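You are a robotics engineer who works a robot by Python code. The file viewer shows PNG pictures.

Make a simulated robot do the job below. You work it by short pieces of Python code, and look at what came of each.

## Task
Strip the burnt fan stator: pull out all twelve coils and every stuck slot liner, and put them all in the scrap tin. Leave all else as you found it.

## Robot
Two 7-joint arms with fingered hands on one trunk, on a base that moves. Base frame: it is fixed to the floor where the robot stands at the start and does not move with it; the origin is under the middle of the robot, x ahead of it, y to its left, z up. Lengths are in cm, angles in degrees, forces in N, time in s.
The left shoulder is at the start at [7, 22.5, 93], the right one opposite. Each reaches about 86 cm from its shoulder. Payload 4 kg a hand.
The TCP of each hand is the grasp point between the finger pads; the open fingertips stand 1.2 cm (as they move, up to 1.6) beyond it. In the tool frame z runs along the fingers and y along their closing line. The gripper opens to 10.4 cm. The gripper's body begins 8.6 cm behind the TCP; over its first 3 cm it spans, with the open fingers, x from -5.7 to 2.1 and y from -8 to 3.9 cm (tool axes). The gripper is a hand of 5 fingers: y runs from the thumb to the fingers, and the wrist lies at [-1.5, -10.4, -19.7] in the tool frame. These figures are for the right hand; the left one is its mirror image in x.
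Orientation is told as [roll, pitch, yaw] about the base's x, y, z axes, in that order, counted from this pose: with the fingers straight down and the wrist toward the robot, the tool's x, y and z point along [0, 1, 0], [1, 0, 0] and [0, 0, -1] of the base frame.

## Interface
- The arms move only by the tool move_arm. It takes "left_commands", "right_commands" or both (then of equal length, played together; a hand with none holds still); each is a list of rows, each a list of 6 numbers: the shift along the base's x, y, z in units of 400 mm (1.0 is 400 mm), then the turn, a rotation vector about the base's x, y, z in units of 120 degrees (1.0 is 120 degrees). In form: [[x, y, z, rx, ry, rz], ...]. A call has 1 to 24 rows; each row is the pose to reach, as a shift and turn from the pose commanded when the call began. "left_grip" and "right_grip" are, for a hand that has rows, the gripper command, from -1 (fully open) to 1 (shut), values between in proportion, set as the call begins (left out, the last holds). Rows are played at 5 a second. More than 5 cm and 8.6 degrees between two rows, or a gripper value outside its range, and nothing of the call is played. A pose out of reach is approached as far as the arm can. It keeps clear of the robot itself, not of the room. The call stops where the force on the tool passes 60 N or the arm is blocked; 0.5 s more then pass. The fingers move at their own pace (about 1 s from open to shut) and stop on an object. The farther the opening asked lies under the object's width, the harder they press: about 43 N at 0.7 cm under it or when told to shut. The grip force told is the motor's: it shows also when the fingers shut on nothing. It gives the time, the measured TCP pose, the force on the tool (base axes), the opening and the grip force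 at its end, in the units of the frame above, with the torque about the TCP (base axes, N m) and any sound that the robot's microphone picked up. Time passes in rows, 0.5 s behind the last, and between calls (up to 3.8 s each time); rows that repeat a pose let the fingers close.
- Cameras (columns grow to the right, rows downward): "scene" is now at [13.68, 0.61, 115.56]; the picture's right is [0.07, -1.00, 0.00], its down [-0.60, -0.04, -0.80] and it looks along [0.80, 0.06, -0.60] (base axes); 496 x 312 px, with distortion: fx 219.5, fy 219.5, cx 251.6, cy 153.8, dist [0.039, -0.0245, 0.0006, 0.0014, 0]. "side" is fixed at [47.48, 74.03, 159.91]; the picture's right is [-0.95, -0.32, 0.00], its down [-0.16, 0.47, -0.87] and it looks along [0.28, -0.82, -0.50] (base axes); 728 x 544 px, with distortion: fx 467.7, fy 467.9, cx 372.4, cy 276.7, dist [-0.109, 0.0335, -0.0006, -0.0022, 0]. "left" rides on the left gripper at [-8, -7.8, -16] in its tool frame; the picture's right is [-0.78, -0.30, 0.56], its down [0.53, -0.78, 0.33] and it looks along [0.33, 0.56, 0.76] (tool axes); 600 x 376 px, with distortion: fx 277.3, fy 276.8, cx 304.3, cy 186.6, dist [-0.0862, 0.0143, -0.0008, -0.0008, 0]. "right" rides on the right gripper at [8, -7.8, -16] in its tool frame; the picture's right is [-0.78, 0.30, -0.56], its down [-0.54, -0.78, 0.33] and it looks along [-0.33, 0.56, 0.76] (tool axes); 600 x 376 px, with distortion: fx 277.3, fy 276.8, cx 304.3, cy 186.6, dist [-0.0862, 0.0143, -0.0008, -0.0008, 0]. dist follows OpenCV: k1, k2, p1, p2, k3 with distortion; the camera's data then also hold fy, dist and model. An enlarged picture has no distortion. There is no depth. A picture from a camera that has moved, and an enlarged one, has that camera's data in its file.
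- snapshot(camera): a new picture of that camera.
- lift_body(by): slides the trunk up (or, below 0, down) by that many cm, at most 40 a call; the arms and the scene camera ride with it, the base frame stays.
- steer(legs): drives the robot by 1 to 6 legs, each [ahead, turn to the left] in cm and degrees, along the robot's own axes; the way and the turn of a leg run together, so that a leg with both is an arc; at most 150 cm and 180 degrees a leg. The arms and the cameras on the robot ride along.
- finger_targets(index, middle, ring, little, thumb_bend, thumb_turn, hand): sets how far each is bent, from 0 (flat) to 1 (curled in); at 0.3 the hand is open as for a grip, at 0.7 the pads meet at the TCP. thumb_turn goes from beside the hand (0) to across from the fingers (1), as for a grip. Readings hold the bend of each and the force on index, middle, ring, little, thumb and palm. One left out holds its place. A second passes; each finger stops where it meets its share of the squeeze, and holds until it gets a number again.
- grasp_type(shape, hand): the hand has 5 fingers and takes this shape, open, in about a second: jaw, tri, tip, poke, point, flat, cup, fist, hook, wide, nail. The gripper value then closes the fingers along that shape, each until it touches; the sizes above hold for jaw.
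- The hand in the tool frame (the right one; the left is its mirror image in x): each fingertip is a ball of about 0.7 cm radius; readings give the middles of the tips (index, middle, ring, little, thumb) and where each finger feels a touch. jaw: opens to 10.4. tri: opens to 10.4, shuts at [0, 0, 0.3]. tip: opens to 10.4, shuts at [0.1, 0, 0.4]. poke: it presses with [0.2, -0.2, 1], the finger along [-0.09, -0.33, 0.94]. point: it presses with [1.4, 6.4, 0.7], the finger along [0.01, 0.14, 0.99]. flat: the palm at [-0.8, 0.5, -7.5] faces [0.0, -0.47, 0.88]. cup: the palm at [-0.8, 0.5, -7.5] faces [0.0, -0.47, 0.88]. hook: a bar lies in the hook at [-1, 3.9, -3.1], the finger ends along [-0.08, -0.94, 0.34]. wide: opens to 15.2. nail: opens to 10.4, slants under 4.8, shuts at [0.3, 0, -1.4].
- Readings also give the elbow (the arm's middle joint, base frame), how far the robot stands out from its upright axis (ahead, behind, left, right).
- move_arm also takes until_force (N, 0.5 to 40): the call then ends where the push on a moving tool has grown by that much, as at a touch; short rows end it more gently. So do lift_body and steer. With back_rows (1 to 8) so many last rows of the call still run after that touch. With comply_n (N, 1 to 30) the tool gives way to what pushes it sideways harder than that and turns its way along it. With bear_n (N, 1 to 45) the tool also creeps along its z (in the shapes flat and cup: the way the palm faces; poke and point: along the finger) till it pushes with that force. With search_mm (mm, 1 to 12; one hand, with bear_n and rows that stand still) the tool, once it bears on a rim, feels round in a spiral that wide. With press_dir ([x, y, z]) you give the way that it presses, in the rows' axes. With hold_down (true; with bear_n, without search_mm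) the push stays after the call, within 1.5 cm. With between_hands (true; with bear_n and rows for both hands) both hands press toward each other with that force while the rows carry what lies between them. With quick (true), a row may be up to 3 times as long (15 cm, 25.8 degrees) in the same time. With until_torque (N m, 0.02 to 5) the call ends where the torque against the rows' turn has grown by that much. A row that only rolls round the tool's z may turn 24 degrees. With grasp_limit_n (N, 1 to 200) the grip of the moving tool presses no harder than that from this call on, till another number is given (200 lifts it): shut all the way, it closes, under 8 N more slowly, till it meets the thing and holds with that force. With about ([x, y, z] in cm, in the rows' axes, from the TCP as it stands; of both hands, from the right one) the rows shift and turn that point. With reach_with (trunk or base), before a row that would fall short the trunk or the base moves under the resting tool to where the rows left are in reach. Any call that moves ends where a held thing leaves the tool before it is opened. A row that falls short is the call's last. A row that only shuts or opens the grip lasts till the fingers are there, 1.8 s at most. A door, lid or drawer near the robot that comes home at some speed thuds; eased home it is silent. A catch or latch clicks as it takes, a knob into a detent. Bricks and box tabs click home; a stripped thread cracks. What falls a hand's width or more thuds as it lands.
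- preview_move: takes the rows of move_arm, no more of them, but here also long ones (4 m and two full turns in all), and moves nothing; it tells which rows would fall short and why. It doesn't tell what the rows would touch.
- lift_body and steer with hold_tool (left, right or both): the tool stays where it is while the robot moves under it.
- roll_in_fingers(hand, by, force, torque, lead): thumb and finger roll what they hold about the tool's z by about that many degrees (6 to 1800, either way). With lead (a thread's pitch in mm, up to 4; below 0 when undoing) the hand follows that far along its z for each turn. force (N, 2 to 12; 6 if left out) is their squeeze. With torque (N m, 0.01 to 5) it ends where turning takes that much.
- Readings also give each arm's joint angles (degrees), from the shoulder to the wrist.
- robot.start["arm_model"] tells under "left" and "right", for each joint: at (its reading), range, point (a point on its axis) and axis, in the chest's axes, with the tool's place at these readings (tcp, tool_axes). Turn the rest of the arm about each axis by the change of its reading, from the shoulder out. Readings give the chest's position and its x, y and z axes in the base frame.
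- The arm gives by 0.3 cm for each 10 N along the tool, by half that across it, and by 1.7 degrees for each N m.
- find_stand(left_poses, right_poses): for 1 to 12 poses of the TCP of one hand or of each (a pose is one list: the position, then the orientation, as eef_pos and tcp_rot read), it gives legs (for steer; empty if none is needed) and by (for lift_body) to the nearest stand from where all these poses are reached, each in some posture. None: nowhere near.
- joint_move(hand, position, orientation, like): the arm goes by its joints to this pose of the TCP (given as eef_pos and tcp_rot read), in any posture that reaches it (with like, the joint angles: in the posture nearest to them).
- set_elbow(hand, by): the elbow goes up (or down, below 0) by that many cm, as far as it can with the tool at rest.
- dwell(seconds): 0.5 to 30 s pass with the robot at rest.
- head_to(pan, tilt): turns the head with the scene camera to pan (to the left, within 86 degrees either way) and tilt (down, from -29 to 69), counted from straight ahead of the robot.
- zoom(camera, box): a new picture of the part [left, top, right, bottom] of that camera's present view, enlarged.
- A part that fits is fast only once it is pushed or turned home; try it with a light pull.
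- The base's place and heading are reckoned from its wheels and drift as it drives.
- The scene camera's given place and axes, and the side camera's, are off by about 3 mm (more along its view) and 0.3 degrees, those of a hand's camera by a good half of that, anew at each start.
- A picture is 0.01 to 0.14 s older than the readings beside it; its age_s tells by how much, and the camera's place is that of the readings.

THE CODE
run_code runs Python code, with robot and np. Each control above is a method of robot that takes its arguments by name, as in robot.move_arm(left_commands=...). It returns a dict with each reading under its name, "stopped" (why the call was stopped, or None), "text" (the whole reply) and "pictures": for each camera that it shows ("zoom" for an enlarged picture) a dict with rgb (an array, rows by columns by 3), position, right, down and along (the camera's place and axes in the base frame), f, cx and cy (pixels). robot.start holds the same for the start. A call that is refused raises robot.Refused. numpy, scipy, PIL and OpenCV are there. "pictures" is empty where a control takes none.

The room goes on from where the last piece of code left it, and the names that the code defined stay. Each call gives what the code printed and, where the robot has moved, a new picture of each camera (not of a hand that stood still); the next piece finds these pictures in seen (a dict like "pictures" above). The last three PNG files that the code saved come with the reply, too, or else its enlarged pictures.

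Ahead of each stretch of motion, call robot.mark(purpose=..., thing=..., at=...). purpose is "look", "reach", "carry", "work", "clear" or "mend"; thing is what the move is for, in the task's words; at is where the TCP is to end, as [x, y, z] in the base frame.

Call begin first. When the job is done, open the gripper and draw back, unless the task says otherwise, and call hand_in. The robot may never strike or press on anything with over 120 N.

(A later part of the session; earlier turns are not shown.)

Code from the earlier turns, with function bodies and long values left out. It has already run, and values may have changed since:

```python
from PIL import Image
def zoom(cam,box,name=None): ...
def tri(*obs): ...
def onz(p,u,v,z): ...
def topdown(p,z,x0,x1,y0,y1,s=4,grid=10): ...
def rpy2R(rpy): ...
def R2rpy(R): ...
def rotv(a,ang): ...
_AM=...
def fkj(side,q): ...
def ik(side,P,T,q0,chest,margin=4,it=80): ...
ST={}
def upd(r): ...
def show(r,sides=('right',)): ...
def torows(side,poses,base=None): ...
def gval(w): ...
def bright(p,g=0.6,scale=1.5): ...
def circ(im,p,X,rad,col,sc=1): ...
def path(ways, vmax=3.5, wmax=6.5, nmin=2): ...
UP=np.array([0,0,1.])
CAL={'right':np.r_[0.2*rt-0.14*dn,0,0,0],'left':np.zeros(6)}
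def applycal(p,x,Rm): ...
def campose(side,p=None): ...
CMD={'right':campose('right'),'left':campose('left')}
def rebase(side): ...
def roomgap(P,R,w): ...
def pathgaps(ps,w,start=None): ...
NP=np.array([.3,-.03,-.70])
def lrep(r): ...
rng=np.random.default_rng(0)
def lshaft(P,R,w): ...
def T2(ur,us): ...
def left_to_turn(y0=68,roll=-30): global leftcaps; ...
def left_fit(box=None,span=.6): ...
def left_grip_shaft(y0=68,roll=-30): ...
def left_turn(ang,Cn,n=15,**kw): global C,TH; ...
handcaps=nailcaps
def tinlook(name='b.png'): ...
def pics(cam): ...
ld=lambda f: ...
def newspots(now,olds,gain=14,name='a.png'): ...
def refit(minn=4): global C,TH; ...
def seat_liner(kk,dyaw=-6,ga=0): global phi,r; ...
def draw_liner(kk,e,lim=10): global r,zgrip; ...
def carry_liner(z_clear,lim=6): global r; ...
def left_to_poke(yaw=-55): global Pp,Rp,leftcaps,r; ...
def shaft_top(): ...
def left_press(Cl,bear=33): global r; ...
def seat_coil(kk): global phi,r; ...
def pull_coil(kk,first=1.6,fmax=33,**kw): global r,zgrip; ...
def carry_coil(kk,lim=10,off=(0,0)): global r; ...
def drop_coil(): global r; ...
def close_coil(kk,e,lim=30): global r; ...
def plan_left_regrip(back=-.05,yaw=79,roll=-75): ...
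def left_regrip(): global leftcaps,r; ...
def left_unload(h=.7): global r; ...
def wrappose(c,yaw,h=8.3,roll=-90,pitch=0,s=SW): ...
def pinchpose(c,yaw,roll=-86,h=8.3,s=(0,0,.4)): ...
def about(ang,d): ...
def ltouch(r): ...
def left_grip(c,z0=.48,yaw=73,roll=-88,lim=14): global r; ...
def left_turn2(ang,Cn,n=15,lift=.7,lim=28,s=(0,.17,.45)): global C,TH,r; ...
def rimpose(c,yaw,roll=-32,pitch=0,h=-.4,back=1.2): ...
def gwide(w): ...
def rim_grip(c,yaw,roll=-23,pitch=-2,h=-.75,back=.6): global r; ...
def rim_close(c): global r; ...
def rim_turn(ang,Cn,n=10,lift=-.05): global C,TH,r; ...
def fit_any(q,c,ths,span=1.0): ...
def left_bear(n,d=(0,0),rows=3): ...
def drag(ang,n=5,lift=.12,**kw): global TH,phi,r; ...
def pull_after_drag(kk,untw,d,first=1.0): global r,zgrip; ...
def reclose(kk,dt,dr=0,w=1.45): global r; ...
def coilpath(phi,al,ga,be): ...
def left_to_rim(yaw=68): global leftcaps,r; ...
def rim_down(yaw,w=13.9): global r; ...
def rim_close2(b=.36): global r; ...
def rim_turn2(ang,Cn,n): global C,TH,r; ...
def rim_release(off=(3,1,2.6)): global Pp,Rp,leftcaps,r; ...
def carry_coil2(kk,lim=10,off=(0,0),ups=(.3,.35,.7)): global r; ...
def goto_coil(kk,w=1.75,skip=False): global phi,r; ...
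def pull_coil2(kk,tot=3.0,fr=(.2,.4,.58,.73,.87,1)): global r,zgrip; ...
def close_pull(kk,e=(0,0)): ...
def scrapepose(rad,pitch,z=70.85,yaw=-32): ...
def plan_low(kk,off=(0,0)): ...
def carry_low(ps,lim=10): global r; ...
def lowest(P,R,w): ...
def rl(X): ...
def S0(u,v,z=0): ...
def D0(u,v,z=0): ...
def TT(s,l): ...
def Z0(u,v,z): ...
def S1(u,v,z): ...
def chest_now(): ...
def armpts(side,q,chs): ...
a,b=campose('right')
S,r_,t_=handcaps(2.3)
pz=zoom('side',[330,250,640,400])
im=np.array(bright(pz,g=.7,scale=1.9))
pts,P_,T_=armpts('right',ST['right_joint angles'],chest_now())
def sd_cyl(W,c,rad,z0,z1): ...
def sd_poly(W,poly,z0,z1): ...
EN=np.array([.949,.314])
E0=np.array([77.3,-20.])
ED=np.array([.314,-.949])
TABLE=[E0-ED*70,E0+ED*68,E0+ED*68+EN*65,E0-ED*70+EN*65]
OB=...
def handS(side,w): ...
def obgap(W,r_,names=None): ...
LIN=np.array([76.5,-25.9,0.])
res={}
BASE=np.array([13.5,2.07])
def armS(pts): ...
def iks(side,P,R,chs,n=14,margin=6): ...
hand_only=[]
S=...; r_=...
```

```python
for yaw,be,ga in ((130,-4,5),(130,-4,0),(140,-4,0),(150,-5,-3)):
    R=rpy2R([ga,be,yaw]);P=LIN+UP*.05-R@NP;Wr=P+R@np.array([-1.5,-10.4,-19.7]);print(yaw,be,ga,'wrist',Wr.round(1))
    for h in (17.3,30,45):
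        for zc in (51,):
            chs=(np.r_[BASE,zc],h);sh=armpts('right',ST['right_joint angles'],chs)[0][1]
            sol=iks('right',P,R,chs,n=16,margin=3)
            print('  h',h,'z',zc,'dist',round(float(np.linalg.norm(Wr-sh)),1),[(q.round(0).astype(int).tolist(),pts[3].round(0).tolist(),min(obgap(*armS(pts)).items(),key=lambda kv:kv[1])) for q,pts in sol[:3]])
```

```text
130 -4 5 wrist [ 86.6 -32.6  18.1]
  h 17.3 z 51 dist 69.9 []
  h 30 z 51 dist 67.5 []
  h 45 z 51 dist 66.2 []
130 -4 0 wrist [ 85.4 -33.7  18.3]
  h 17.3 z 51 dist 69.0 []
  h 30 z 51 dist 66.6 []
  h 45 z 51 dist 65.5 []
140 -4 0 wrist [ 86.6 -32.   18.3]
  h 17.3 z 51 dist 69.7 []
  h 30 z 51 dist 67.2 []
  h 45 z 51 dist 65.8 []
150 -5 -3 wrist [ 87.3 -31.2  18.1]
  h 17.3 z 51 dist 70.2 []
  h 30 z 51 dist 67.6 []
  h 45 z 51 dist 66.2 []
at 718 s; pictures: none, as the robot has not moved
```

```python
def search(Lp,sides=('right','left'),yaws=range(-60,215,10),dmax=62.6,w=1.9,zc=50.5,base=BASE,names=('p1','p2','fold','lid')):
    out=[]
    for side in sides:
        S,r_=handS(side,w);mx=np.array([1 if side=='right' else -1,1,1]);NPs=NP*mx
        for yaw in yaws:
            best=None
            for be in (-9,-6,-3,0,3,5):
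                for ga in range(-30,31,5):
                    R=rpy2R([ga,be,yaw]);P=Lp+UP*.05-R@NPs;Wr=P+R@(np.array([-1.5,-10.4,-19.7])*mx)
                    d=np.hypot(np.hypot(*(Wr[:2]-base))-23.4,zc-Wr[2])
                    if d>dmax: continue
                    W=P+S@R.T
                    if (W[:,2]-r_).min()<-.15: continue
                    g=obgap(W,r_,names);m=min(v+(1.2 if k=='lid' else 0) for k,v in g.items());sc=m-abs(be+2)*.02-abs(ga)*.015
                    if best is None or sc>best[0]: best=(round(sc,2),side,yaw,be,ga,round(float(d),1),g)
            if best: out.append(best)
    out.sort(key=lambda x:-x[0]);return out
for o in search(LIN)[:10]: print(o)
for d in ((3,0),(5,0),(7,0),(5,-3),(8,-4),(3,1.5),(-3,1.5)):
    o=search(LIN+np.r_[d,0],yaws=range(-30,140,15));print(d,o[0],o[1])
```

```text
(1.89, 'right', 140, 5, -5, 62.0, {'p2': 4.1, 'p1': 2.1, 'fold': 2.7, 'lid': 1.1})
(1.78, 'right', 150, 5, -5, 62.2, {'p2': 4.7, 'p1': 2.0, 'fold': 2.2, 'lid': 1.5})
(1.76, 'right', 130, 5, 0, 62.2, {'p2': 3.8, 'p1': 1.9, 'fold': 3.0, 'lid': 0.7})
(1.7, 'right', 170, 3, 0, 62.5, {'p2': 3.9, 'p1': 1.9, 'fold': 1.8, 'lid': 2.0})
(1.59, 'right', 160, 5, -5, 62.2, {'p2': 4.4, 'p1': 2.1, 'fold': 1.8, 'lid': 1.7})
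(1.48, 'left', 180, 0, 25, 62.2, {'p2': 4.4, 'p1': 2.7, 'fold': 1.9, 'lid': 1.7})
(1.35, 'left', 170, 3, 30, 62.6, {'p2': 3.7, 'p1': 2.1, 'fold': 1.9, 'lid': 1.9})
(1.28, 'right', 180, 0, 5, 62.6, {'p2': 3.4, 'p1': 1.8, 'fold': 1.4, 'lid': 1.8})
(1.26, 'right', 120, 5, 0, 61.8, {'p2': 3.9, 'p1': 2.3, 'fold': 1.9, 'lid': 0.2})
(1.21, 'left', 120, 5, 10, 61.7, {'p2': 4.2, 'p1': 1.5, 'fold': 1.6, 'lid': 0.3})
(3, 0) (2.05, 'left', 90, 3, 10, 62.0, {'p2': 6.5, 'p1': 2.5, 'fold': 4.4, 'lid': 1.1}) (1.97, 'right', 120, 3, -15, 62.6, {'p2': 5.9, 'p1': 2.4, 'fold': 2.3, 'lid': 2.5})
(5, 0) (3.58, 'left', 90, -3, 0, 62.4, {'p2': 7.6, 'p1': 3.7, 'fold': 4.2, 'lid': 2.4}) (3.01, 'left', 75, 0, 10, 62.2, {'p2': 8.2, 'p1': 4.0, 'fold': 5.2, 'lid': 2.0})
(7, 0) (4.3, 'left', 90, 3, 0, 62.5, {'p2': 8.7, 'p1': 4.4, 'fold': 6.2, 'lid': 3.5}) (4.22, 'left', 75, -6, 0, 62.0, {'p2': 9.2, 'p1': 4.3, 'fold': 4.4, 'lid': 3.5})
(5, -3) (2.72, 'left', 75, 3, 5, 61.6, {'p2': 9.5, 'p1': 6.1, 'fold': 4.5, 'lid': 1.7}) (2.38, 'left', 60, 3, 15, 62.5, {'p2': 10.7, 'p1': 6.4, 'fold': 5.5, 'lid': 1.5})
(8, -4) (4.99, 'left', 60, 5, 5, 62.0, {'p2': 12.9, 'p1': 7.5, 'fold': 6.5, 'lid': 4.0}) (4.51, 'left', 45, 0, 10, 61.5, {'p2': 13.9, 'p1': 8.3, 'fold': 5.4, 'lid': 3.5})
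(3, 1.5) (1.86, 'left', 90, -9, 0, 61.8, {'p2': 5.5, 'p1': 2.0, 'fold': 2.2, 'lid': 0.9}) (1.78, 'right', 135, 5, -25, 62.4, {'p2': 4.9, 'p1': 2.3, 'fold': 3.6, 'lid': 3.6})
(-3, 1.5) (1.21, 'right', 135, -3, -5, 61.8, {'p2': 1.7, 'p1': 1.5, 'fold': 1.8, 'lid': 0.1}) (0.88, 'right', 15, -3, -20, 44.6, {'p2': 1.4, 'p1': 2.0, 'fold': 1.2, 'lid': 2.3})
at 718 s; pictures: none, as the robot has not moved
```

```python
print(ST['right_joint angles'])
for yaw,be,ga in ((140,5,-5),(130,5,0),(135,3,-8)):
    R=rpy2R([ga,be,yaw]);P=LIN+UP*.05-R@NP;Wr=P+R@np.array([-1.5,-10.4,-19.7]);print(yaw,be,ga,'wrist',Wr.round(1))
    for h in (35,42,50):
        chs=(np.r_[BASE,50.5],h);sh=armpts('right',ST['right_joint angles'],chs)[0][1]
        sol=iks('right',P,R,chs,n=24,margin=2)
        sol.sort(key=lambda s:-min(obgap(*armS(s[1])).values()))
        print('  h',h,'dist',round(float(np.linalg.norm(Wr-sh)),1),len(sol))
        for q,pts in sol[:4]: print('     ',q.round(0).astype(int).tolist(),pts[3].round(0).tolist(),sorted(obgap(*armS(pts)).items(),key=lambda kv:kv[1])[:3])
```

```text
[88.6, 56.5, -121.3, 30.8, -128.9, 19.6, -106.1]
140 5 -5 wrist [ 83.2 -31.4  20. ]
  h 35 dist 62.5 13
      [60, 59, -131, 33, -12, 74, 18] [60.0, -26.0, 40.0] [('stool', 4.4), ('p1', 6.9), ('p2', 7.4)]
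      [62, 58, -135, 33, -9, 73, 17] [61.0, -26.0, 41.0] [('stool', 4.4), ('p1', 6.8), ('p2', 7.2)]
      [56, 61, -118, 33, -22, 74, 20] [60.0, -27.0, 40.0] [('stool', 4.4), ('p1', 7.3), ('p2', 7.8)]
      [45, 62, -88, 33, -43, 77, 26] [58.0, -28.0, 38.0] [('stool', 4.1), ('p1', 7.9), ('p2', 8.4)]
  h 42 dist 62.0 13
      [43, 70, -104, 37, -24, 73, 19] [60.0, -27.0, 41.0] [('stool', 6.9), ('p1', 7.3), ('p2', 7.8)]
      [43, 70, -103, 37, -24, 73, 19] [60.0, -27.0, 41.0] [('stool', 6.8), ('p1', 7.3), ('p2', 7.8)]
      [36, 70, -89, 37, -32, 74, 21] [60.0, -27.0, 40.0] [('stool', 6.7), ('p1', 7.5), ('p2', 8.0)]
      [37, 70, -92, 37, -30, 74, 21] [60.0, -27.0, 40.0] [('stool', 6.7), ('p1', 7.5), ('p2', 8.0)]
  h 50 dist 61.9 16
      [-14, 65, -4, 38, -69, 84, 27] [57.0, -27.0, 36.0] [('p1', 7.4), ('p2', 7.7), ('fold', 8.1)]
      [-14, 66, -8, 38, -66, 83, 26] [57.0, -27.0, 37.0] [('p1', 7.4), ('p2', 7.7), ('fold', 8.1)]
      [-14, 65, -6, 37, 112, -84, -154] [57.0, -27.0, 36.0] [('p1', 7.4), ('p2', 7.7), ('fold', 8.1)]
      [-12, 68, -19, 38, -57, 80, 25] [58.0, -27.0, 38.0] [('p1', 7.4), ('p2', 7.7), ('fold', 8.4)]
130 5 0 wrist [ 83.5 -31.4  19.9]
  h 35 dist 62.7 19
      [52, 60, -109, 31, -27, 75, 33] [59.0, -27.0, 39.0] [('stool', 4.4), ('p1', 7.3), ('p2', 7.8)]
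      [49, 61, -99, 31, 145, -76, -145] [59.0, -28.0, 39.0] [('stool', 4.3), ('p1', 7.5), ('p2', 8.0)]
      [50, 61, -102, 31, -33, 76, 34] [59.0, -27.0, 39.0] [('stool', 4.3), ('p1', 7.5), ('p2', 7.9)]
      [50, 61, -103, 31, -32, 76, 34] [59.0, -27.0, 39.0] [('stool', 4.3), ('p1', 7.4), ('p2', 7.9)]
  h 42 dist 62.2 16
      [43, 69, -103, 35, -23, 73, 30] [61.0, -26.0, 40.0] [('stool', 6.9), ('p1', 7.1), ('p2', 7.6)]
      [46, 69, -110, 35, -19, 72, 29] [61.0, -26.0, 40.0] [('stool', 6.9), ('p1', 7.0), ('p2', 7.5)]
      [41, 69, -99, 35, -25, 73, 31] [60.0, -27.0, 40.0] [('stool', 6.8), ('p1', 7.2), ('p2', 7.7)]
      [35, 69, -87, 35, -32, 74, 33] [60.0, -27.0, 40.0] [('stool', 6.7), ('p1', 7.4), ('p2', 7.9)]
  h 50 dist 62.1 20
      [-10, 68, -20, 36, -56, 80, 35] [58.0, -27.0, 37.0] [('p1', 7.2), ('p2', 7.5), ('fold', 8.4)]
      [-10, 69, -22, 36, -54, 79, 35] [58.0, -27.0, 38.0] [('p1', 7.2), ('p2', 7.5), ('fold', 8.5)]
      [-4, 72, -39, 36, -42, 76, 32] [59.0, -26.0, 39.0] [('p1', 7.1), ('p2', 7.4), ('fold', 8.7)]
      [-12, 59, 10, 36, -85, 89, 39] [56.0, -26.0, 34.0] [('p1', 7.0), ('p2', 7.1), ('fold', 7.3)]
135 3 -8 wrist [ 82.5 -33.1  19.6]
  h 35 dist 62.6 17
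      [62, 58, -143, 32, 5, 74, 13] [61.0, -26.0, 40.0] [('stool', 4.4), ('p2', 7.6), ('p1', 7.7)]
      [57, 60, -126, 32, -9, 74, 17] [60.0, -27.0, 40.0] [('stool', 4.4), ('p1', 8.3), ('p2', 8.4)]
      [61, 58, -141, 32, 3, 74, 14] [60.0, -26.0, 40.0] [('stool', 4.4), ('p2', 7.8), ('p1', 7.8)]
      [52, 62, -112, 32, 160, -75, -160] [59.0, -28.0, 39.0] [('stool', 4.3), ('fold', 8.3), ('p1', 8.7)]
  h 42 dist 62.2 21
      [57, 66, -143, 35, 11, 73, 9] [62.0, -24.0, 41.0] [('stool', 6.9), ('p2', 7.1), ('p1', 7.2)]
      [50, 69, -125, 35, -3, 73, 13] [61.0, -26.0, 41.0] [('stool', 6.9), ('p1', 7.8), ('p2', 8.0)]
      [37, 70, -96, 35, 160, -74, -161] [60.0, -27.0, 40.0] [('stool', 6.7), ('fold', 8.4), ('p1', 8.5)]
      [39, 70, -100, 35, -18, 74, 18] [60.0, -27.0, 40.0] [('stool', 6.7), ('p1', 8.4), ('fold', 8.4)]
  h 50 dist 62.2 13
      [-4, 73, -46, 35, -30, 76, 19] [59.0, -27.0, 39.0] [('p2', 8.2), ('p1', 8.2), ('fold', 8.2)]
      [-4, 73, -46, 35, 150, -76, -162] [59.0, -27.0, 39.0] [('p2', 8.2), ('p1', 8.2), ('fold', 8.2)]
      [-1, 74, -54, 35, 154, -75, -163] [60.0, -26.0, 40.0] [('p2', 8.1), ('p1', 8.1), ('fold', 8.3)]
      [-11, 70, -28, 35, -42, 78, 22] [58.0, -27.0, 38.0] [('fold', 8.0), ('p1', 8.4), ('p2', 8.5)]
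at 718 s; pictures: none, as the robot has not moved
```

```python
from scipy.optimize import least_squares
def wristik(side,Wr,chs,q0,q3):
    def f(x):
        q=np.array(q0,float);q[[0,1,3]]=x;q[2]=q3;return armpts(side,q,chs)[0][5]-Wr
    s=least_squares(f,np.array(q0,float)[[0,1,3]]);q=np.array(q0,float);q[[0,1,3]]=s.x;q[2]=q3;return q
def allgap(side,q,chs,w=1.9,names=None):
    pts,P,R=armpts(side,q,chs);S,r_=handS(side,w);W1,r1=armS(pts);return obgap(np.vstack([P+S@R.T,W1]),np.r_[r_,r1],names)
def low3(g,n=3): return sorted(g.items(),key=lambda kv:kv[1])[:n]
qn=np.array(ST['right_joint angles']);chn=chest_now()
ch1=(np.r_[BASE,92.6],42);ch2=(np.r_[BASE,65.6],42)
qm=wristik('right',np.array([64,-35,60.]),ch2,[70,60,-115,80,-78,55,-45],-118);pts,Pm,Rm=armpts('right',qm,ch2);print(qm.round(0),'elbow',pts[3].round(0),'tcp',Pm.round(1),R2rpy(Rm),low3(allgap('right',qm,ch2)))
for z in (92.6,85,78,72): print(z,low3(allgap('right',qm,(np.r_[BASE,z],42)),2))
Rf=rpy2R([-5,5,140]);Pf=LIN+UP*.05-Rf@NP
q5,e,pts=ik('right',Pf+UP*25,Rf,[55,65,-115,55,-20,85,15],ch2);print('pre',q5.round(0),e,pts[3].round(0),low3(allgap('right',q5,ch2)))
for s in np.linspace(0,1,6):
    q=qm+(q5-qm)*s;pts,P_,R_=armpts('right',q,ch2);print(round(s,1),P_.round(0),np.round(R2rpy(R_)),low3(allgap('right',q,ch2)))
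print('withdraw')
for s in np.linspace(0,1,6):
    q=qn+(qm-qn)*s;pts,P_,R_=armpts('right',q,chn);print(round(s,1),P_.round(0),np.round(R2rpy(R_)),pts[3].round(0),{k:round(float(v),1) for k,v in roomgap(P_,R_,2.3).items()})
Image.fromarray(robot.start['pictures']['scene']['rgb']).resize((992,624)).save('a.png')
```

```text
[ 136.  138. -118.  108.  -78.   55.  -45.] elbow [ 38. -38.  48.] tcp [ 80.8 -14.6  48.4] [-175.64538969   79.41612479   57.84122743] [('stool', 0.0), ('table', 1.7), ('p2', 14.3)]
92.6 [('table', 3.9), ('stool', 25.3)]
85 [('table', -3.7), ('stool', 17.8)]
78 [('table', -4.8), ('stool', 11.0)]
72 [('table', -3.9), ('stool', 5.3)]
pre [  70.   86. -115.   59.  -37.   74.   31.] 0.007958718907686107 [ 58. -32.  63.] [('table', 2.3), ('p1', 3.3), ('p2', 4.8)]
0.0 [ 81. -15.  48.] [-176.   79.   58.] [('stool', 0.0), ('table', 1.7), ('p2', 14.3)]
0.2 [ 82. -18.  43.] [-74.  69. 152.] [('table', 4.8), ('stool', 6.4), ('p2', 11.8)]
0.4 [ 82. -22.  38.] [-52.  49. 161.] [('table', 3.0), ('p2', 10.0), ('p1', 10.0)]
0.6 [ 81. -24.  34.] [-37.  30. 159.] [('table', 0.0), ('p1', 8.3), ('p2', 8.8)]
0.8 [ 80. -25.  29.] [-22.  15. 151.] [('table', 0.8), ('p1', 6.1), ('p2', 7.0)]
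1.0 [ 77. -26.  24.] [ -5.   5. 140.] [('table', 2.3), ('p1', 3.3), ('p2', 4.8)]
withdraw
0.0 [ 99. -54.  71.] [ -0. -30. -32.] [ 53. -37.  91.] {'motor': 5.8, 'bottle': 9.0, 'st2': 21.7, 'tin': 0.4, 'table': 3.9}
0.2 [ 92. -59.  72.] [ 27. -16. -60.] [ 47. -44.  93.] {'motor': 18.0, 'bottle': 19.6, 'st2': 34.2, 'tin': 5.3, 'table': 6.1}
0.4 [ 85. -60.  72.] [ 44.   8. -76.] [ 39. -48.  92.] {'motor': 25.0, 'bottle': 27.7, 'st2': 40.5, 'tin': 11.8, 'table': 5.0}
0.6 [ 78. -57.  72.] [ 56.  37. -83.] [ 31. -50.  89.] {'motor': 27.4, 'bottle': 33.6, 'st2': 41.3, 'tin': 17.3, 'table': 2.3}
0.8 [ 73. -50.  72.] [ 72.  66. -77.] [ 24. -49.  82.] {'motor': 28.7, 'bottle': 38.5, 'st2': 40.6, 'tin': 22.2, 'table': 1.4}
1.0 [ 68. -41.  75.] [-176.   79.   33.] [ 19. -44.  75.] {'motor': 28.8, 'bottle': 44.2, 'st2': 37.4, 'tin': 29.2, 'table': 2.6}
at 718 s; pictures: a.png
```

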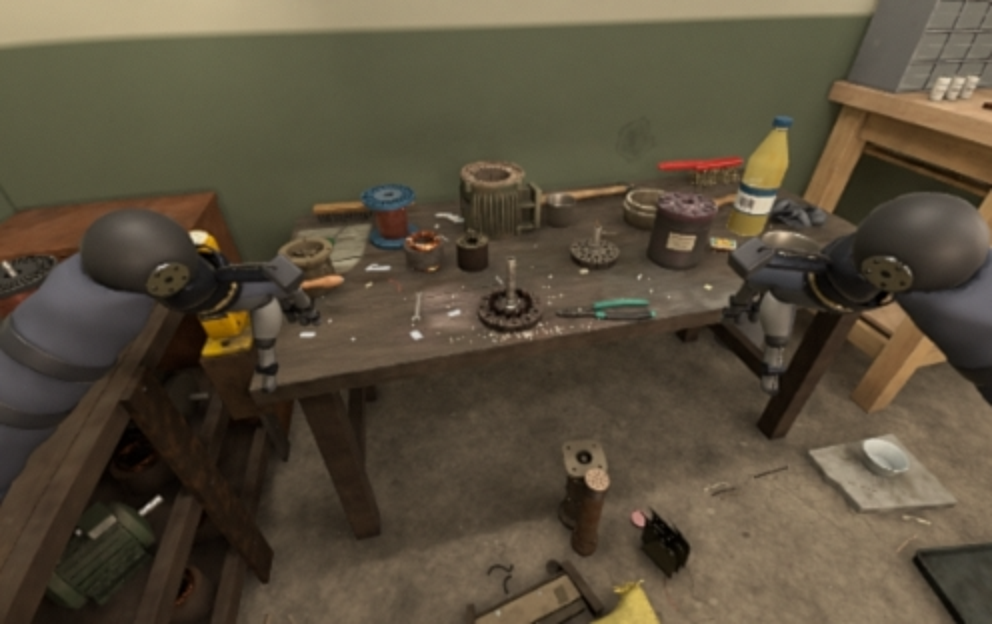

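```python
s0=robot.start['pictures'];print(s0.keys())
p=s0['scene']
for n,uv in dict(post=(132,291),post2=(143,229),tleg=(183,268),rail=(115,311)).items(): print(n,onz(p,*uv,0).round(1))
for z in (60,70,80,90): print(z,[onz(p,u/2,v/2,z).round(0).tolist() for u,v in [(170,320),(135,392),(60,540),(20,620)]])
ims=[np.array(Image.fromarray(s0[k]['rgb']).resize((728,456))) for k in ('left','right')]
Image.fromarray(np.vstack([np.hstack(ims),np.hstack([s0['side']['rgb'],np.zeros_like(s0['side']['rgb'])])])).save('a.png')
```

```text
dict_keys(['scene', 'right', 'left', 'side'])
post [54.6 60.4  0. ]
post2 [87.5 70.8  0. ]
tleg [66.7 39.7  0. ]
rail [46.3 64.   0. ]
60 [[78.0, 72.0, 60.0], [60.0, 65.0, 60.0], [36.0, 57.0, 60.0], [27.0, 54.0, 60.0]]
70 [[67.0, 59.0, 70.0], [51.0, 53.0, 70.0], [32.0, 47.0, 70.0], [25.0, 45.0, 70.0]]
80 [[55.0, 46.0, 80.0], [43.0, 42.0, 80.0], [28.0, 37.0, 80.0], [22.0, 35.0, 80.0]]
90 [[43.0, 33.0, 90.0], [35.0, 30.0, 90.0], [24.0, 27.0, 90.0], [20.0, 25.0, 90.0]]
at 718 s; pictures: a.png
```

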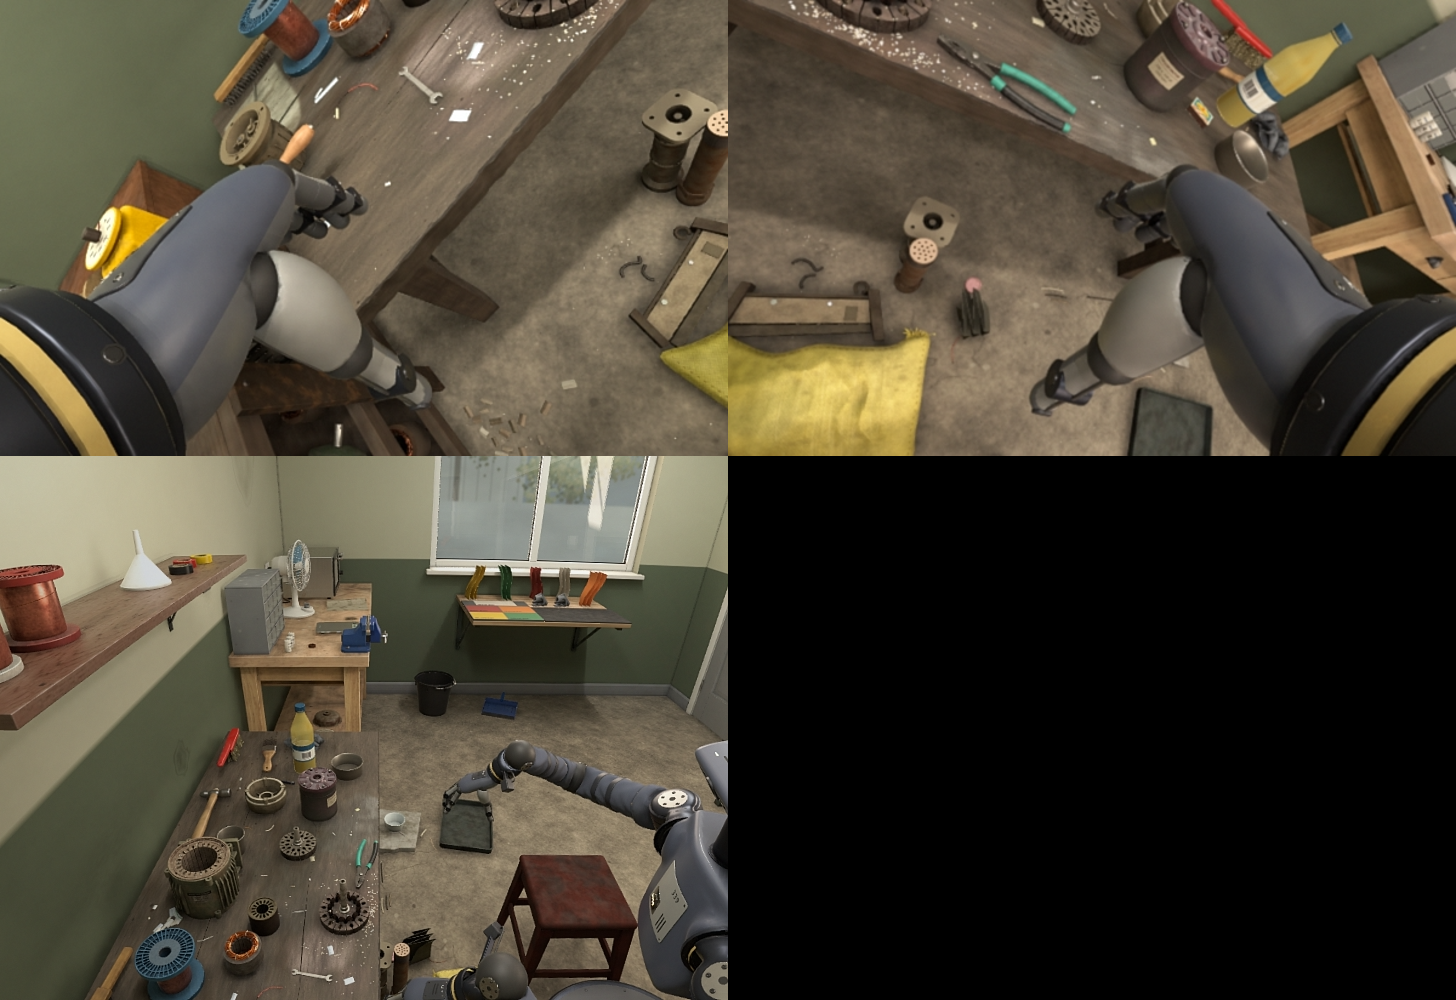

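```python
RN=np.array([-.314,.949]);R0p=np.array([54.6,60.4])
OB['rack']=lambda W:sd_poly(W,[R0p+EN*40,R0p-EN*110,R0p-EN*110+RN*40,R0p+EN*40+RN*40],0,64)
OB['tleg']=lambda W:sd_cyl(W,(67,41),5.5,0,60)
OB['table']=lambda W:sd_poly(W,TABLE,57,65)
pb=s0['side']
for z in (20,25,30,35): print(z,[round(float(np.hypot(*onz(pb,u,v,z)[:2])),1) for u,v in [(600,524),(560,533),(545,543)]])
for z in (38,42,46): print(z,[onz(pb,u,v,z).round(1).tolist() for u,v in [(519,399),(603,399),(637,470),(531,470)]])
ql0=np.array(ST['left_joint angles']);chn=chest_now();Rc=rotv([0,0,1],np.radians(chn[1]))
def bodyp(v,chs): return chs[0]+rotv([0,0,1],np.radians(chs[1]))@np.array(v,float)
for q3,q5,q6,q7 in ((-20,90,-70,-32),(-20,113,-60,-32),(-20,70,-75,-32),(-20,50,-70,-20)):
    ql=wristik('left',bodyp((42,11,13),chn),chn,[65,-8,q3,100,q5,q6,q7],q3);pts,P_,R_=armpts('left',ql,chn)
    print(ql.round(0),'elbow',(Rc.T@(pts[3]-chn[0])).round(0),'tcp',(Rc.T@(P_-chn[0])).round(0),'cam',(Rc.T@(P_+R_@[-8,-7.8,-16]-chn[0])).round(0),[low3(allgap('left',ql,(np.r_[BASE,z],42),w=8),2) for z in (70,60,50.5)])
```

```text
20 [29.5, 28.3, 28.1]
25 [26.2, 26.4, 26.9]
30 [23.1, 24.9, 26.2]
35 [20.4, 23.9, 25.8]
38 [[36.2, -59.8, 38.0], [5.9, -69.0, 38.0], [-2.4, -38.6, 38.0], [30.3, -29.1, 38.0]]
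42 [[36.6, -55.4, 42.0], [7.3, -64.3, 42.0], [-0.7, -34.9, 42.0], [30.9, -25.7, 42.0]]
46 [[37.0, -51.0, 46.0], [8.6, -59.6, 46.0], [0.9, -31.2, 46.0], [31.4, -22.3, 46.0]]
[ 58.  -2. -20. 112.  90. -70. -32.] elbow [ 36.  21. -16.] tcp [ 39. -11.  11.] cam [33.  8. 10.] [[('rack', 3.9), ('table', 17.0)], [('rack', 3.9), ('table', 13.2)], [('rack', 3.9), ('table', 11.3)]]
[ 58.  -2. -20. 112. 113. -60. -32.] elbow [ 36.  21. -16.] tcp [32. -8. 16.] cam [32. 11. 12.] [[('rack', 3.9), ('table', 19.3)], [('rack', 3.9), ('table', 16.9)], [('rack', 3.9), ('table', 15.5)]]
[ 58.  -2. -20. 112.  70. -75. -32.] elbow [ 36.  21. -16.] tcp [ 46. -10.   8.] cam [34.  5.  8.] [[('rack', 3.9), ('table', 12.2)], [('rack', 3.9), ('table', 8.2)], [('rack', 3.9), ('table', 6.1)]]
[ 58.  -2. -20. 112.  50. -70. -20.] elbow [ 36.  21. -16.] tcp [53. -8.  9.] cam [37.  3.  9.] [[('rack', 3.9), ('table', 10.9)], [('rack', 3.9), ('table', 4.4)], [('table', 1.1), ('rack', 3.9)]]
at 718 s; pictures: none, as the robot has not moved
```

```python
def go2(pl,pr,**kw):
    n=max(len(pl),len(pr));pl=pl+[pl[-1]]*(n-len(pl));pr=pr+[pr[-1]]*(n-len(pr))
    r=upd(robot.move_arm(left_commands=torows('left',pl,CMD['left']),right_commands=torows('right',pr,CMD['right']),**kw))
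    for s,p_ in (('left',pl),('right',pr)): CMD[s]=p_[-1] if r['stopped'] is None else campose(s)
    return r
QL=wristik('left',bodyp((42,11,13),chn),chn,[60,-10,-6,110,78,-72,-32],-6);pts,PL,RL_=armpts('left',QL,chn)
print(QL.round(0),'elbow',(Rc.T@(pts[3]-chn[0])).round(0),'tcp',PL.round(1),np.round(R2rpy(RL_),1),[low3(allgap('left',QL,(np.r_[BASE,z],42),w=8),2) for z in (70,60,50.5)])
al,bl=campose('left');Lend=(al+np.array([-10,2.5,8.]),bl)
pl=path([(al,bl),(al+UP*2+[-.3,.1,0],bl),(al+UP*5+[-4,1,0],bl),Lend],vmax=2.2);print(len(pl),[lshaft(p_,t_,1) for p_,t_ in pl])
q1,e,_=ik('left',*Lend,ST['left_joint angles'],chn);print(q1.round(0),e)
for s in np.linspace(0,1,6):
    q=q1+(QL-q1)*s;pts,P_,R_=armpts('left',q,chn);print(round(s,1),P_.round(0),pts[3].round(0),low3(allgap('left',q,chn,w=4),2))
# right: ready pose, told at heading 42 and trunk 32 lower
ch2=(np.r_[BASE,60.6],42);Rr2=rpy2R([0,0,-120]);Pr2=np.array([61,-40,36.])
Rz=rotv([0,0,1],np.radians(17.3-42));Pr1=np.r_[BASE,0]+Rz@(Pr2-np.r_[BASE,0])+UP*32;Rr1=Rz@Rr2;print('ready',Pr1.round(1),R2rpy(Rr1))
a,b=rebase('right')
ways=[(a,b),(a+[-2.5,1.6,2.6],b),(a+[-12,3,5],rpy2R([0,-22,-50])),(np.array([68,-54,76.]),rpy2R([0,-10,-92])),(Pr1,Rr1)]
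pr=path(ways,vmax=4,wmax=7.5);print(len(pr),pathgaps(pr,2.3))
q=np.array(ST['right_joint angles'])
for p_,t_ in pr: q,e,pts=ik('right',p_,t_,q,chn)
print(q.round(0),e,pts[3].round(0),[low3(allgap('right',q,(np.r_[BASE,z],42)),2) for z in (92.6,80,70,60.6)])
print(robot.preview_move(right_commands=torows('right',pr[:24],CMD['right']))['text'])
```

```text
[ 53. -21.  -6. 112.  78. -72. -32.] elbow [ 33.  10. -17.] tcp [ 54.7   3.7 110.5] [  51.5  -68.9 -120. ] [[('rack', 13.4), ('table', 18.6)], [('rack', 12.6), ('table', 13.7)], [('rack', 11.5), ('table', 11.8)]]
7 [1.09, 2.62, 4.58, 6.85, 9.04, 10.85, 12.1]
[ 92.  21. -80.  88. 102. -45.  -7.] 0.0051358069166387585
0.0 [69.  7. 86.] [41. 44. 94.] [('table', 19.9), ('rack', 26.9)]
0.2 [63. -2. 90.] [43. 40. 90.] [('table', 23.6), ('rack', 25.4)]
0.4 [58. -6. 96.] [44. 36. 86.] [('table', 20.2), ('rack', 24.8)]
0.6 [ 55.  -6. 103.] [44. 31. 82.] [('table', 17.9), ('tleg', 24.3)]
0.8 [ 54.  -3. 108.] [44. 26. 79.] [('table', 17.2), ('tleg', 23.9)]
1.0 [ 55.   4. 111.] [42. 22. 76.] [('table', 18.3), ('tleg', 25.7)]
ready [ 39.1 -56.   68. ] [   0.     0.  -144.7]
20 {'motor': 6.3, 'bottle': 9.3, 'st2': 21.8, 'tin': 1.6, 'table': 2.6, 'shaft': 38.7}
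[  70.  128.  -92.  116. -105.  101.  -30.] 0.0003556490096733269 [ 18. -48.  99.] [[('table', 18.2), ('stool', 33.8)], [('table', 10.3), ('stool', 25.3)], [('table', 8.4), ('stool', 21.2)], [('table', 9.3), ('stool', 12.4)]]
every row is in reach
right fingertips at the last pose, as now bent (base frame): [[37.4, -57.8, 69.1], [38.0, -55.8, 69.7], [38.0, -53.9, 73.4], [37.4, -52.9, 74.1], [40.6, -55.4, 69.3]]
at 718 s; pictures: scene, side
```

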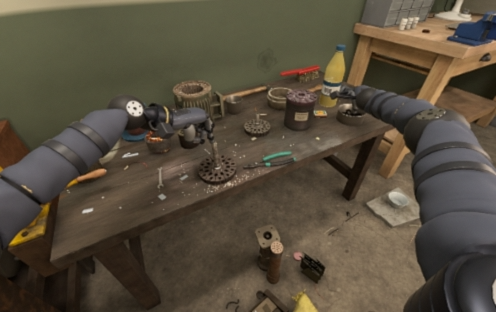

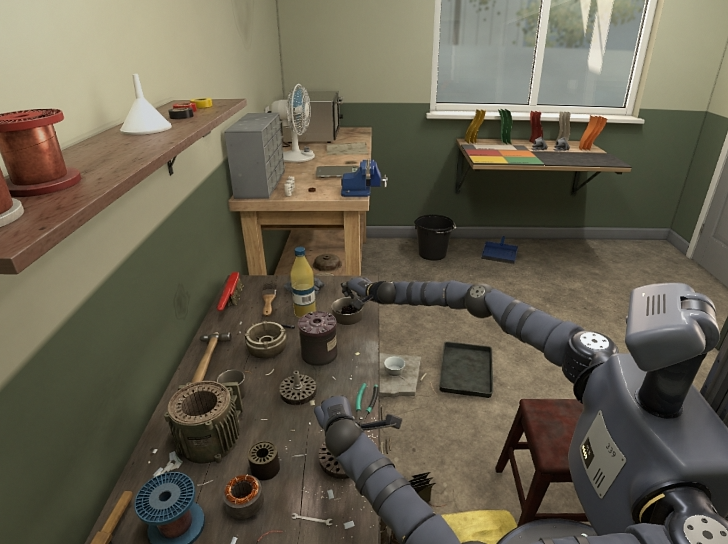

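```python
QL=wristik('left',bodyp((42,11,13),chn),chn,[60,-10,-12,110,78,-72,-32],-12);pts,PL,RL_=armpts('left',QL,chn)
print(QL.round(0),[low3(allgap('left',QL,(np.r_[BASE,z],42),w=8),2) for z in (60,50.5)])
Rr2=rpy2R([0,0,-118]);Pr2=np.array([63,-42,35.]);Pr1=np.r_[BASE,0]+Rz@(Pr2-np.r_[BASE,0])+UP*32;Rr1=Rz@Rr2
a,b=rebase('right')
ways=[(a,b),(a+[-2.5,1.6,2.6],b),(a+[-12,2,4.6],rpy2R([0,-22,-50])),(np.array([68,-55,75.]),rpy2R([0,-10,-92])),(Pr1,Rr1)]
pr=path(ways,vmax=4,wmax=7.5);g=pathgaps(pr,2.3);print(len(pr),g)
q=np.array(ST['right_joint angles'])
for p_,t_ in pr: q,e,pts=ik('right',p_,t_,q,chn)
print(q.round(0),pts[3].round(0),[low3(allgap('right',q,(np.r_[BASE,z],42)),2) for z in (80,70,60.6)])
al,bl=campose('left');CMD['left']=(al-UP*2.4,bl)
pl=[(al,bl)]+path([(al,bl),(al+UP*2+[-.3,.1,0],bl),(al+UP*5+[-4,1,0],bl),Lend],vmax=1.2)
n=len(pr);pl2=pl+[pl[-1]]*(n-len(pl));print(len(pl))
pv=robot.preview_move(left_commands=torows('left',pl2,CMD['left']),right_commands=torows('right',pr,CMD['right']))['text'];print(pv[:100])
if pv.startswith('every') and min(g.values())>1:
    robot.mark(purpose='clear',thing='stator',at=list(Lend[0]))
    r=go2(pl,pr,right_grip=gval(1.9));show(r,('left','right'));print(r['right_joint angles'],r['right_elbow'],r['left_joint angles'],r['right_bend'])
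```

```text
[ 55. -13. -12. 112.  78. -72. -32.] [[('rack', 10.0), ('table', 11.7)], [('table', 9.8), ('rack', 10.0)]]
20 {'motor': 6.2, 'bottle': 9.3, 'st2': 21.8, 'tin': 1.7, 'table': 1.6, 'shaft': 39.4}
[  84.  127.  -99.  110. -114.  106.  -38.] [ 17. -49.  94.] [[('table', 8.7), ('stool', 25.9)], [('table', 7.2), ('stool', 20.4)], [('table', 8.5), ('stool', 11.4)]]
13
every row is in reach
left fingertips at the last pose, as now bent (base frame): [[68.5, 6.9, 85.2]
t 722.5 stopped None
  left [68.23, 7.35, 85.35] [-5.1, -18.0, -54.5] F [0.2, -0.3, -0.5] w 0.0 gf 0.0 ff [0.0, 0.0, 0.1, 0.0, 0.0, 0.1]
  right [40.18, -58.98, 66.52] [-0.4, 0.1, -142.6] F [-0.4, -0.8, -0.1] w 1.93 gf 0.0 ff [0.0, 0.1, 0.0, 0.0, 0.0, 0.0]
[71.2, 126.7, -95.4, 109.6, -107.9, 96.8, -35.6] [18.86, -48.7, 98.66] [92.9, 20.9, -79.7, 88.5, 102.3, -47.0, -5.8] [0.72, 0.93, 0.95, 0.96, 0.5, 1.0]
at 722 s; pictures: scene, right, left, side
```

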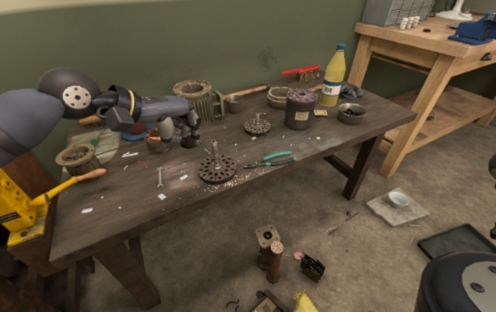

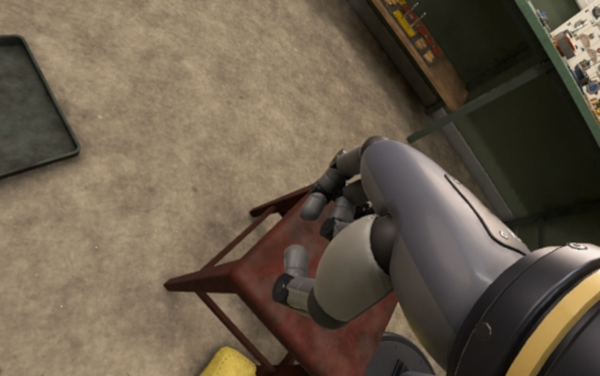

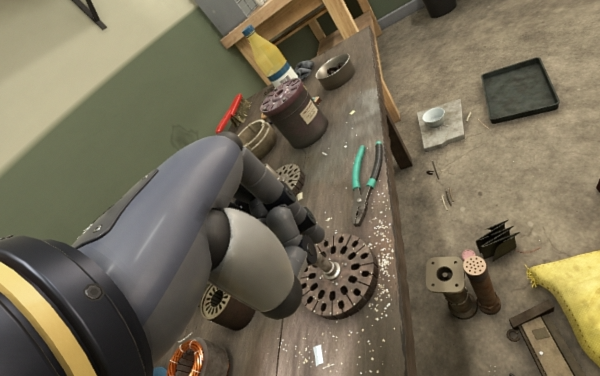

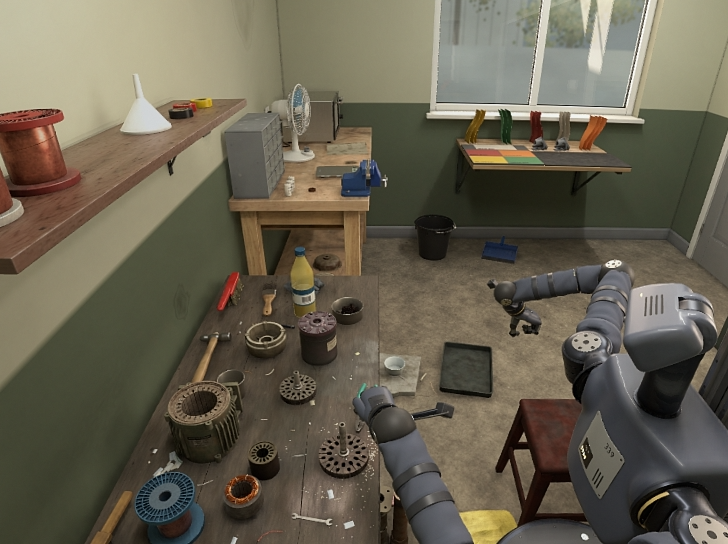

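```python
a,b=campose('right');PIC={}
PIC['r1']=applycal(robot.snapshot(camera='right')['pictures']['right'],CAL['right'],b);p=PIC['r1']
bright(p,g=.6,scale=2.2).save('a.png')
print('feet',onz(p,167,287,0).round(1),onz(p,251,213,0).round(1),'tray',onz(p,78,152,2).round(1),onz(p,21,36,2).round(1))
print('corner',tri((p,229,274),(s0['side'],519,399)),tri((p,318,190),(s0['side'],603,399)))
print('cab',[onz(p,u,v,0).round(0).tolist() for u,v in [(410,140),(430,113),(350,0),(510,215)]])
im1=topdown(p,0,-120,100,-200,40,s=3.2)
al,bl=campose('left');PIC['l1']=applycal(robot.snapshot(camera='left')['pictures']['left'],CAL['left'],bl)
im2=topdown(robot.snapshot(camera='side')['pictures']['side'],0,-120,100,-200,40,s=3.2)
Image.fromarray(np.hstack([im1,im2])).save('b.png')
```

```text
feet [ 38.7 -57.5   0. ] [  6.9 -67.    0. ] tray [ 46.4 -98.5   2. ] [  50.2 -135.1    2. ]
corner (array([ 36.47, -56.58,  40.93]), [0.03, 0.03]) (array([  8.81, -63.88,  40.04]), [2.44, 2.44])
cab [[-113.0, -71.0, 0.0], [-161.0, -84.0, 0.0], [-134.0, -181.0, 0.0], [-217.0, 22.0, 0.0]]
at 722 s; pictures: a.png, b.png
```

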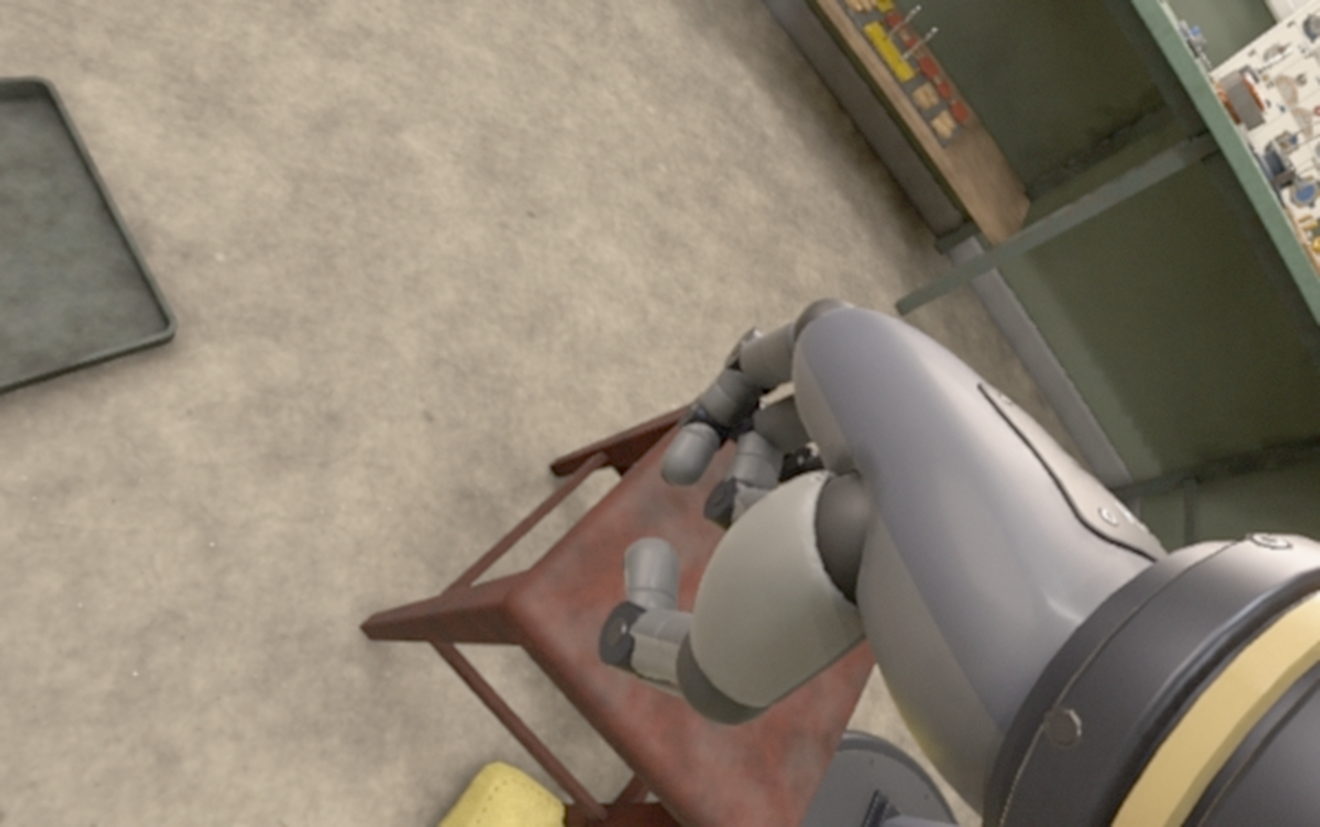

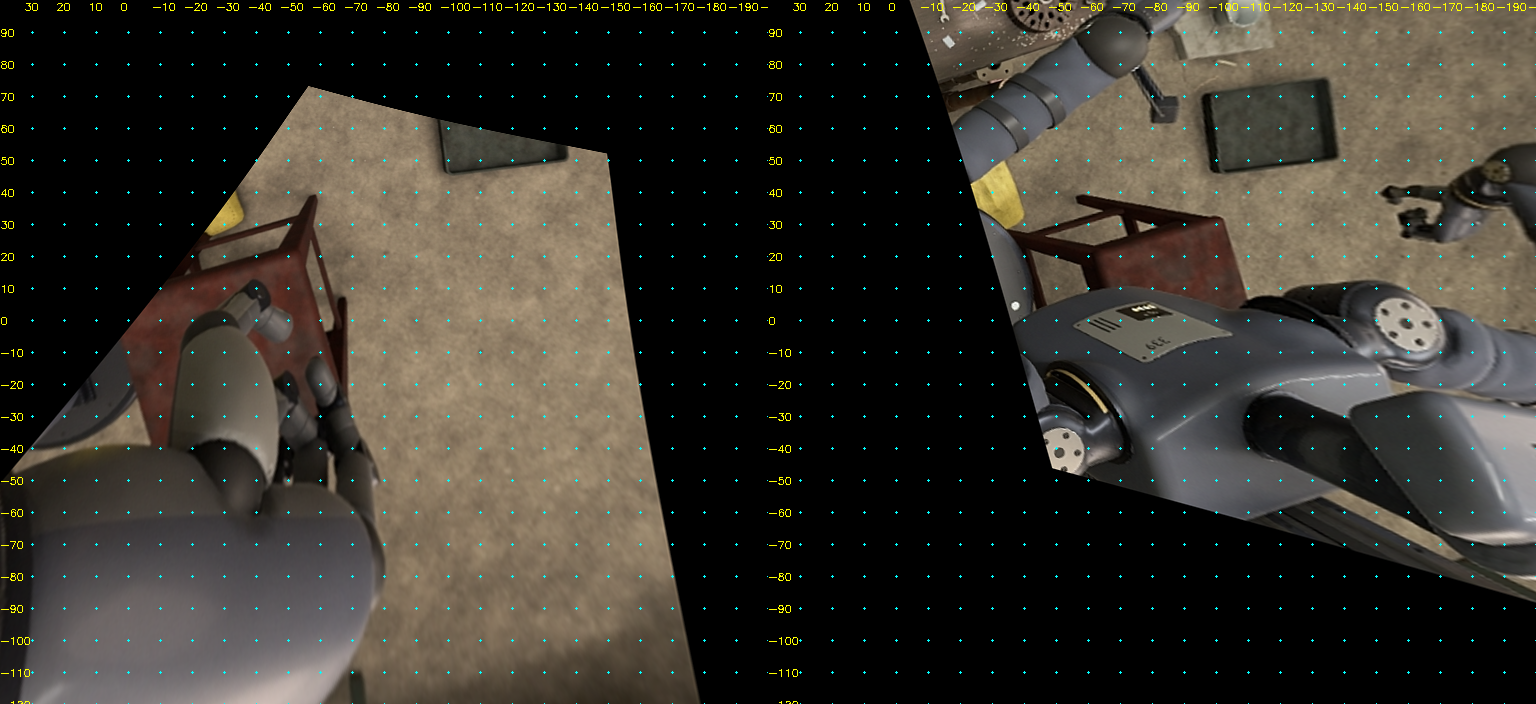

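```python
OB['stool']=lambda W:sd_poly(W,[(39.2,-58),(31.5,-24.5),(-2,-34.5),(6.3,-67.6)],0,41.5)
chn=chest_now();pts,PL,RL_=armpts('left',QL,chn);q1=np.array(ST['left_joint angles'])
for s in np.linspace(0,1,5):
    q=q1+(QL-q1)*s;pts,P_,R_=armpts('left',q,chn);print(round(s,1),P_.round(0),pts[3].round(0),low3(allgap('left',q,chn,w=4),2))
rp=[float(v) for v in R2rpy(RL_)];print(np.abs(rpy2R(rp)-RL_).max(),rp)
robot.mark(purpose='clear',thing='stator',at=list(PL))
r=upd(robot.joint_move(hand='left',position=[float(v) for v in PL],orientation=rp,like=[float(v) for v in QL]));show(r,('left','right'));print(r['left_joint angles'],r['left_elbow'],r['chest position'],r['stands out'])
rebase('left');rebase('right')
for z in (92.6,80,70,60,50.5): print(z,low3(allgap('left',r['left_joint angles'],(np.r_[BASE,z],42),w=6),2),low3(allgap('right',r['right_joint angles'],(np.r_[BASE,z],42)),2))
```

```text
0.0 [68.  7. 85.] [41. 45. 95.] [('table', 20.2), ('rack', 27.4)]
0.2 [63. -1. 90.] [43. 41. 90.] [('table', 23.0), ('rack', 24.9)]
0.5 [58. -4. 97.] [44. 36. 85.] [('table', 19.0), ('rack', 23.7)]
0.8 [ 56.  -2. 103.] [44. 31. 80.] [('table', 16.5), ('tleg', 22.8)]
1.0 [ 57.   4. 107.] [42. 27. 76.] [('table', 16.4), ('tleg', 22.9)]
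1.250724220858146e-07 [42.29008576573853, -59.48085791730299, -108.10409671420248]
t 725.0 stopped None
  left [56.48, 3.42, 106.81] [42.3, -59.5, -107.9] F [0.3, 0.1, -0.4] w 0.0 gf 0.0 ff [0.0, 0.1, 0.0, 0.0, 0.0, 0.0]
  right [40.19, -58.99, 66.51] [-0.3, 0.2, -142.6] F [-0.1, -0.8, 0.4] w 1.93 gf 0.2 ff [0.0, 0.1, 0.1, 0.1, 0.0, 0.0]
[130.0, 33.1, -113.8, 112.1, 76.4, 32.9, 24.5] [30.16, 47.99, 110.76] [13.79, 2.12, 92.85] [47.8, 27.0, 46.3, 69.7]
92.6 [('rack', 28.1), ('table', 38.0)] [('table', 17.0), ('stool', 35.6)]
80 [('rack', 18.1), ('table', 26.3)] [('table', 8.6), ('stool', 26.7)]
70 [('rack', 10.4), ('table', 17.9)] [('table', 7.4), ('stool', 22.0)]
60 [('rack', 2.9), ('table', 12.0)] [('table', 9.3), ('stool', 15.3)]
50.5 [('rack', -3.9), ('table', 9.7)] [('stool', 6.4), ('fold', 10.9)]
at 725 s; pictures: scene, left, side
```

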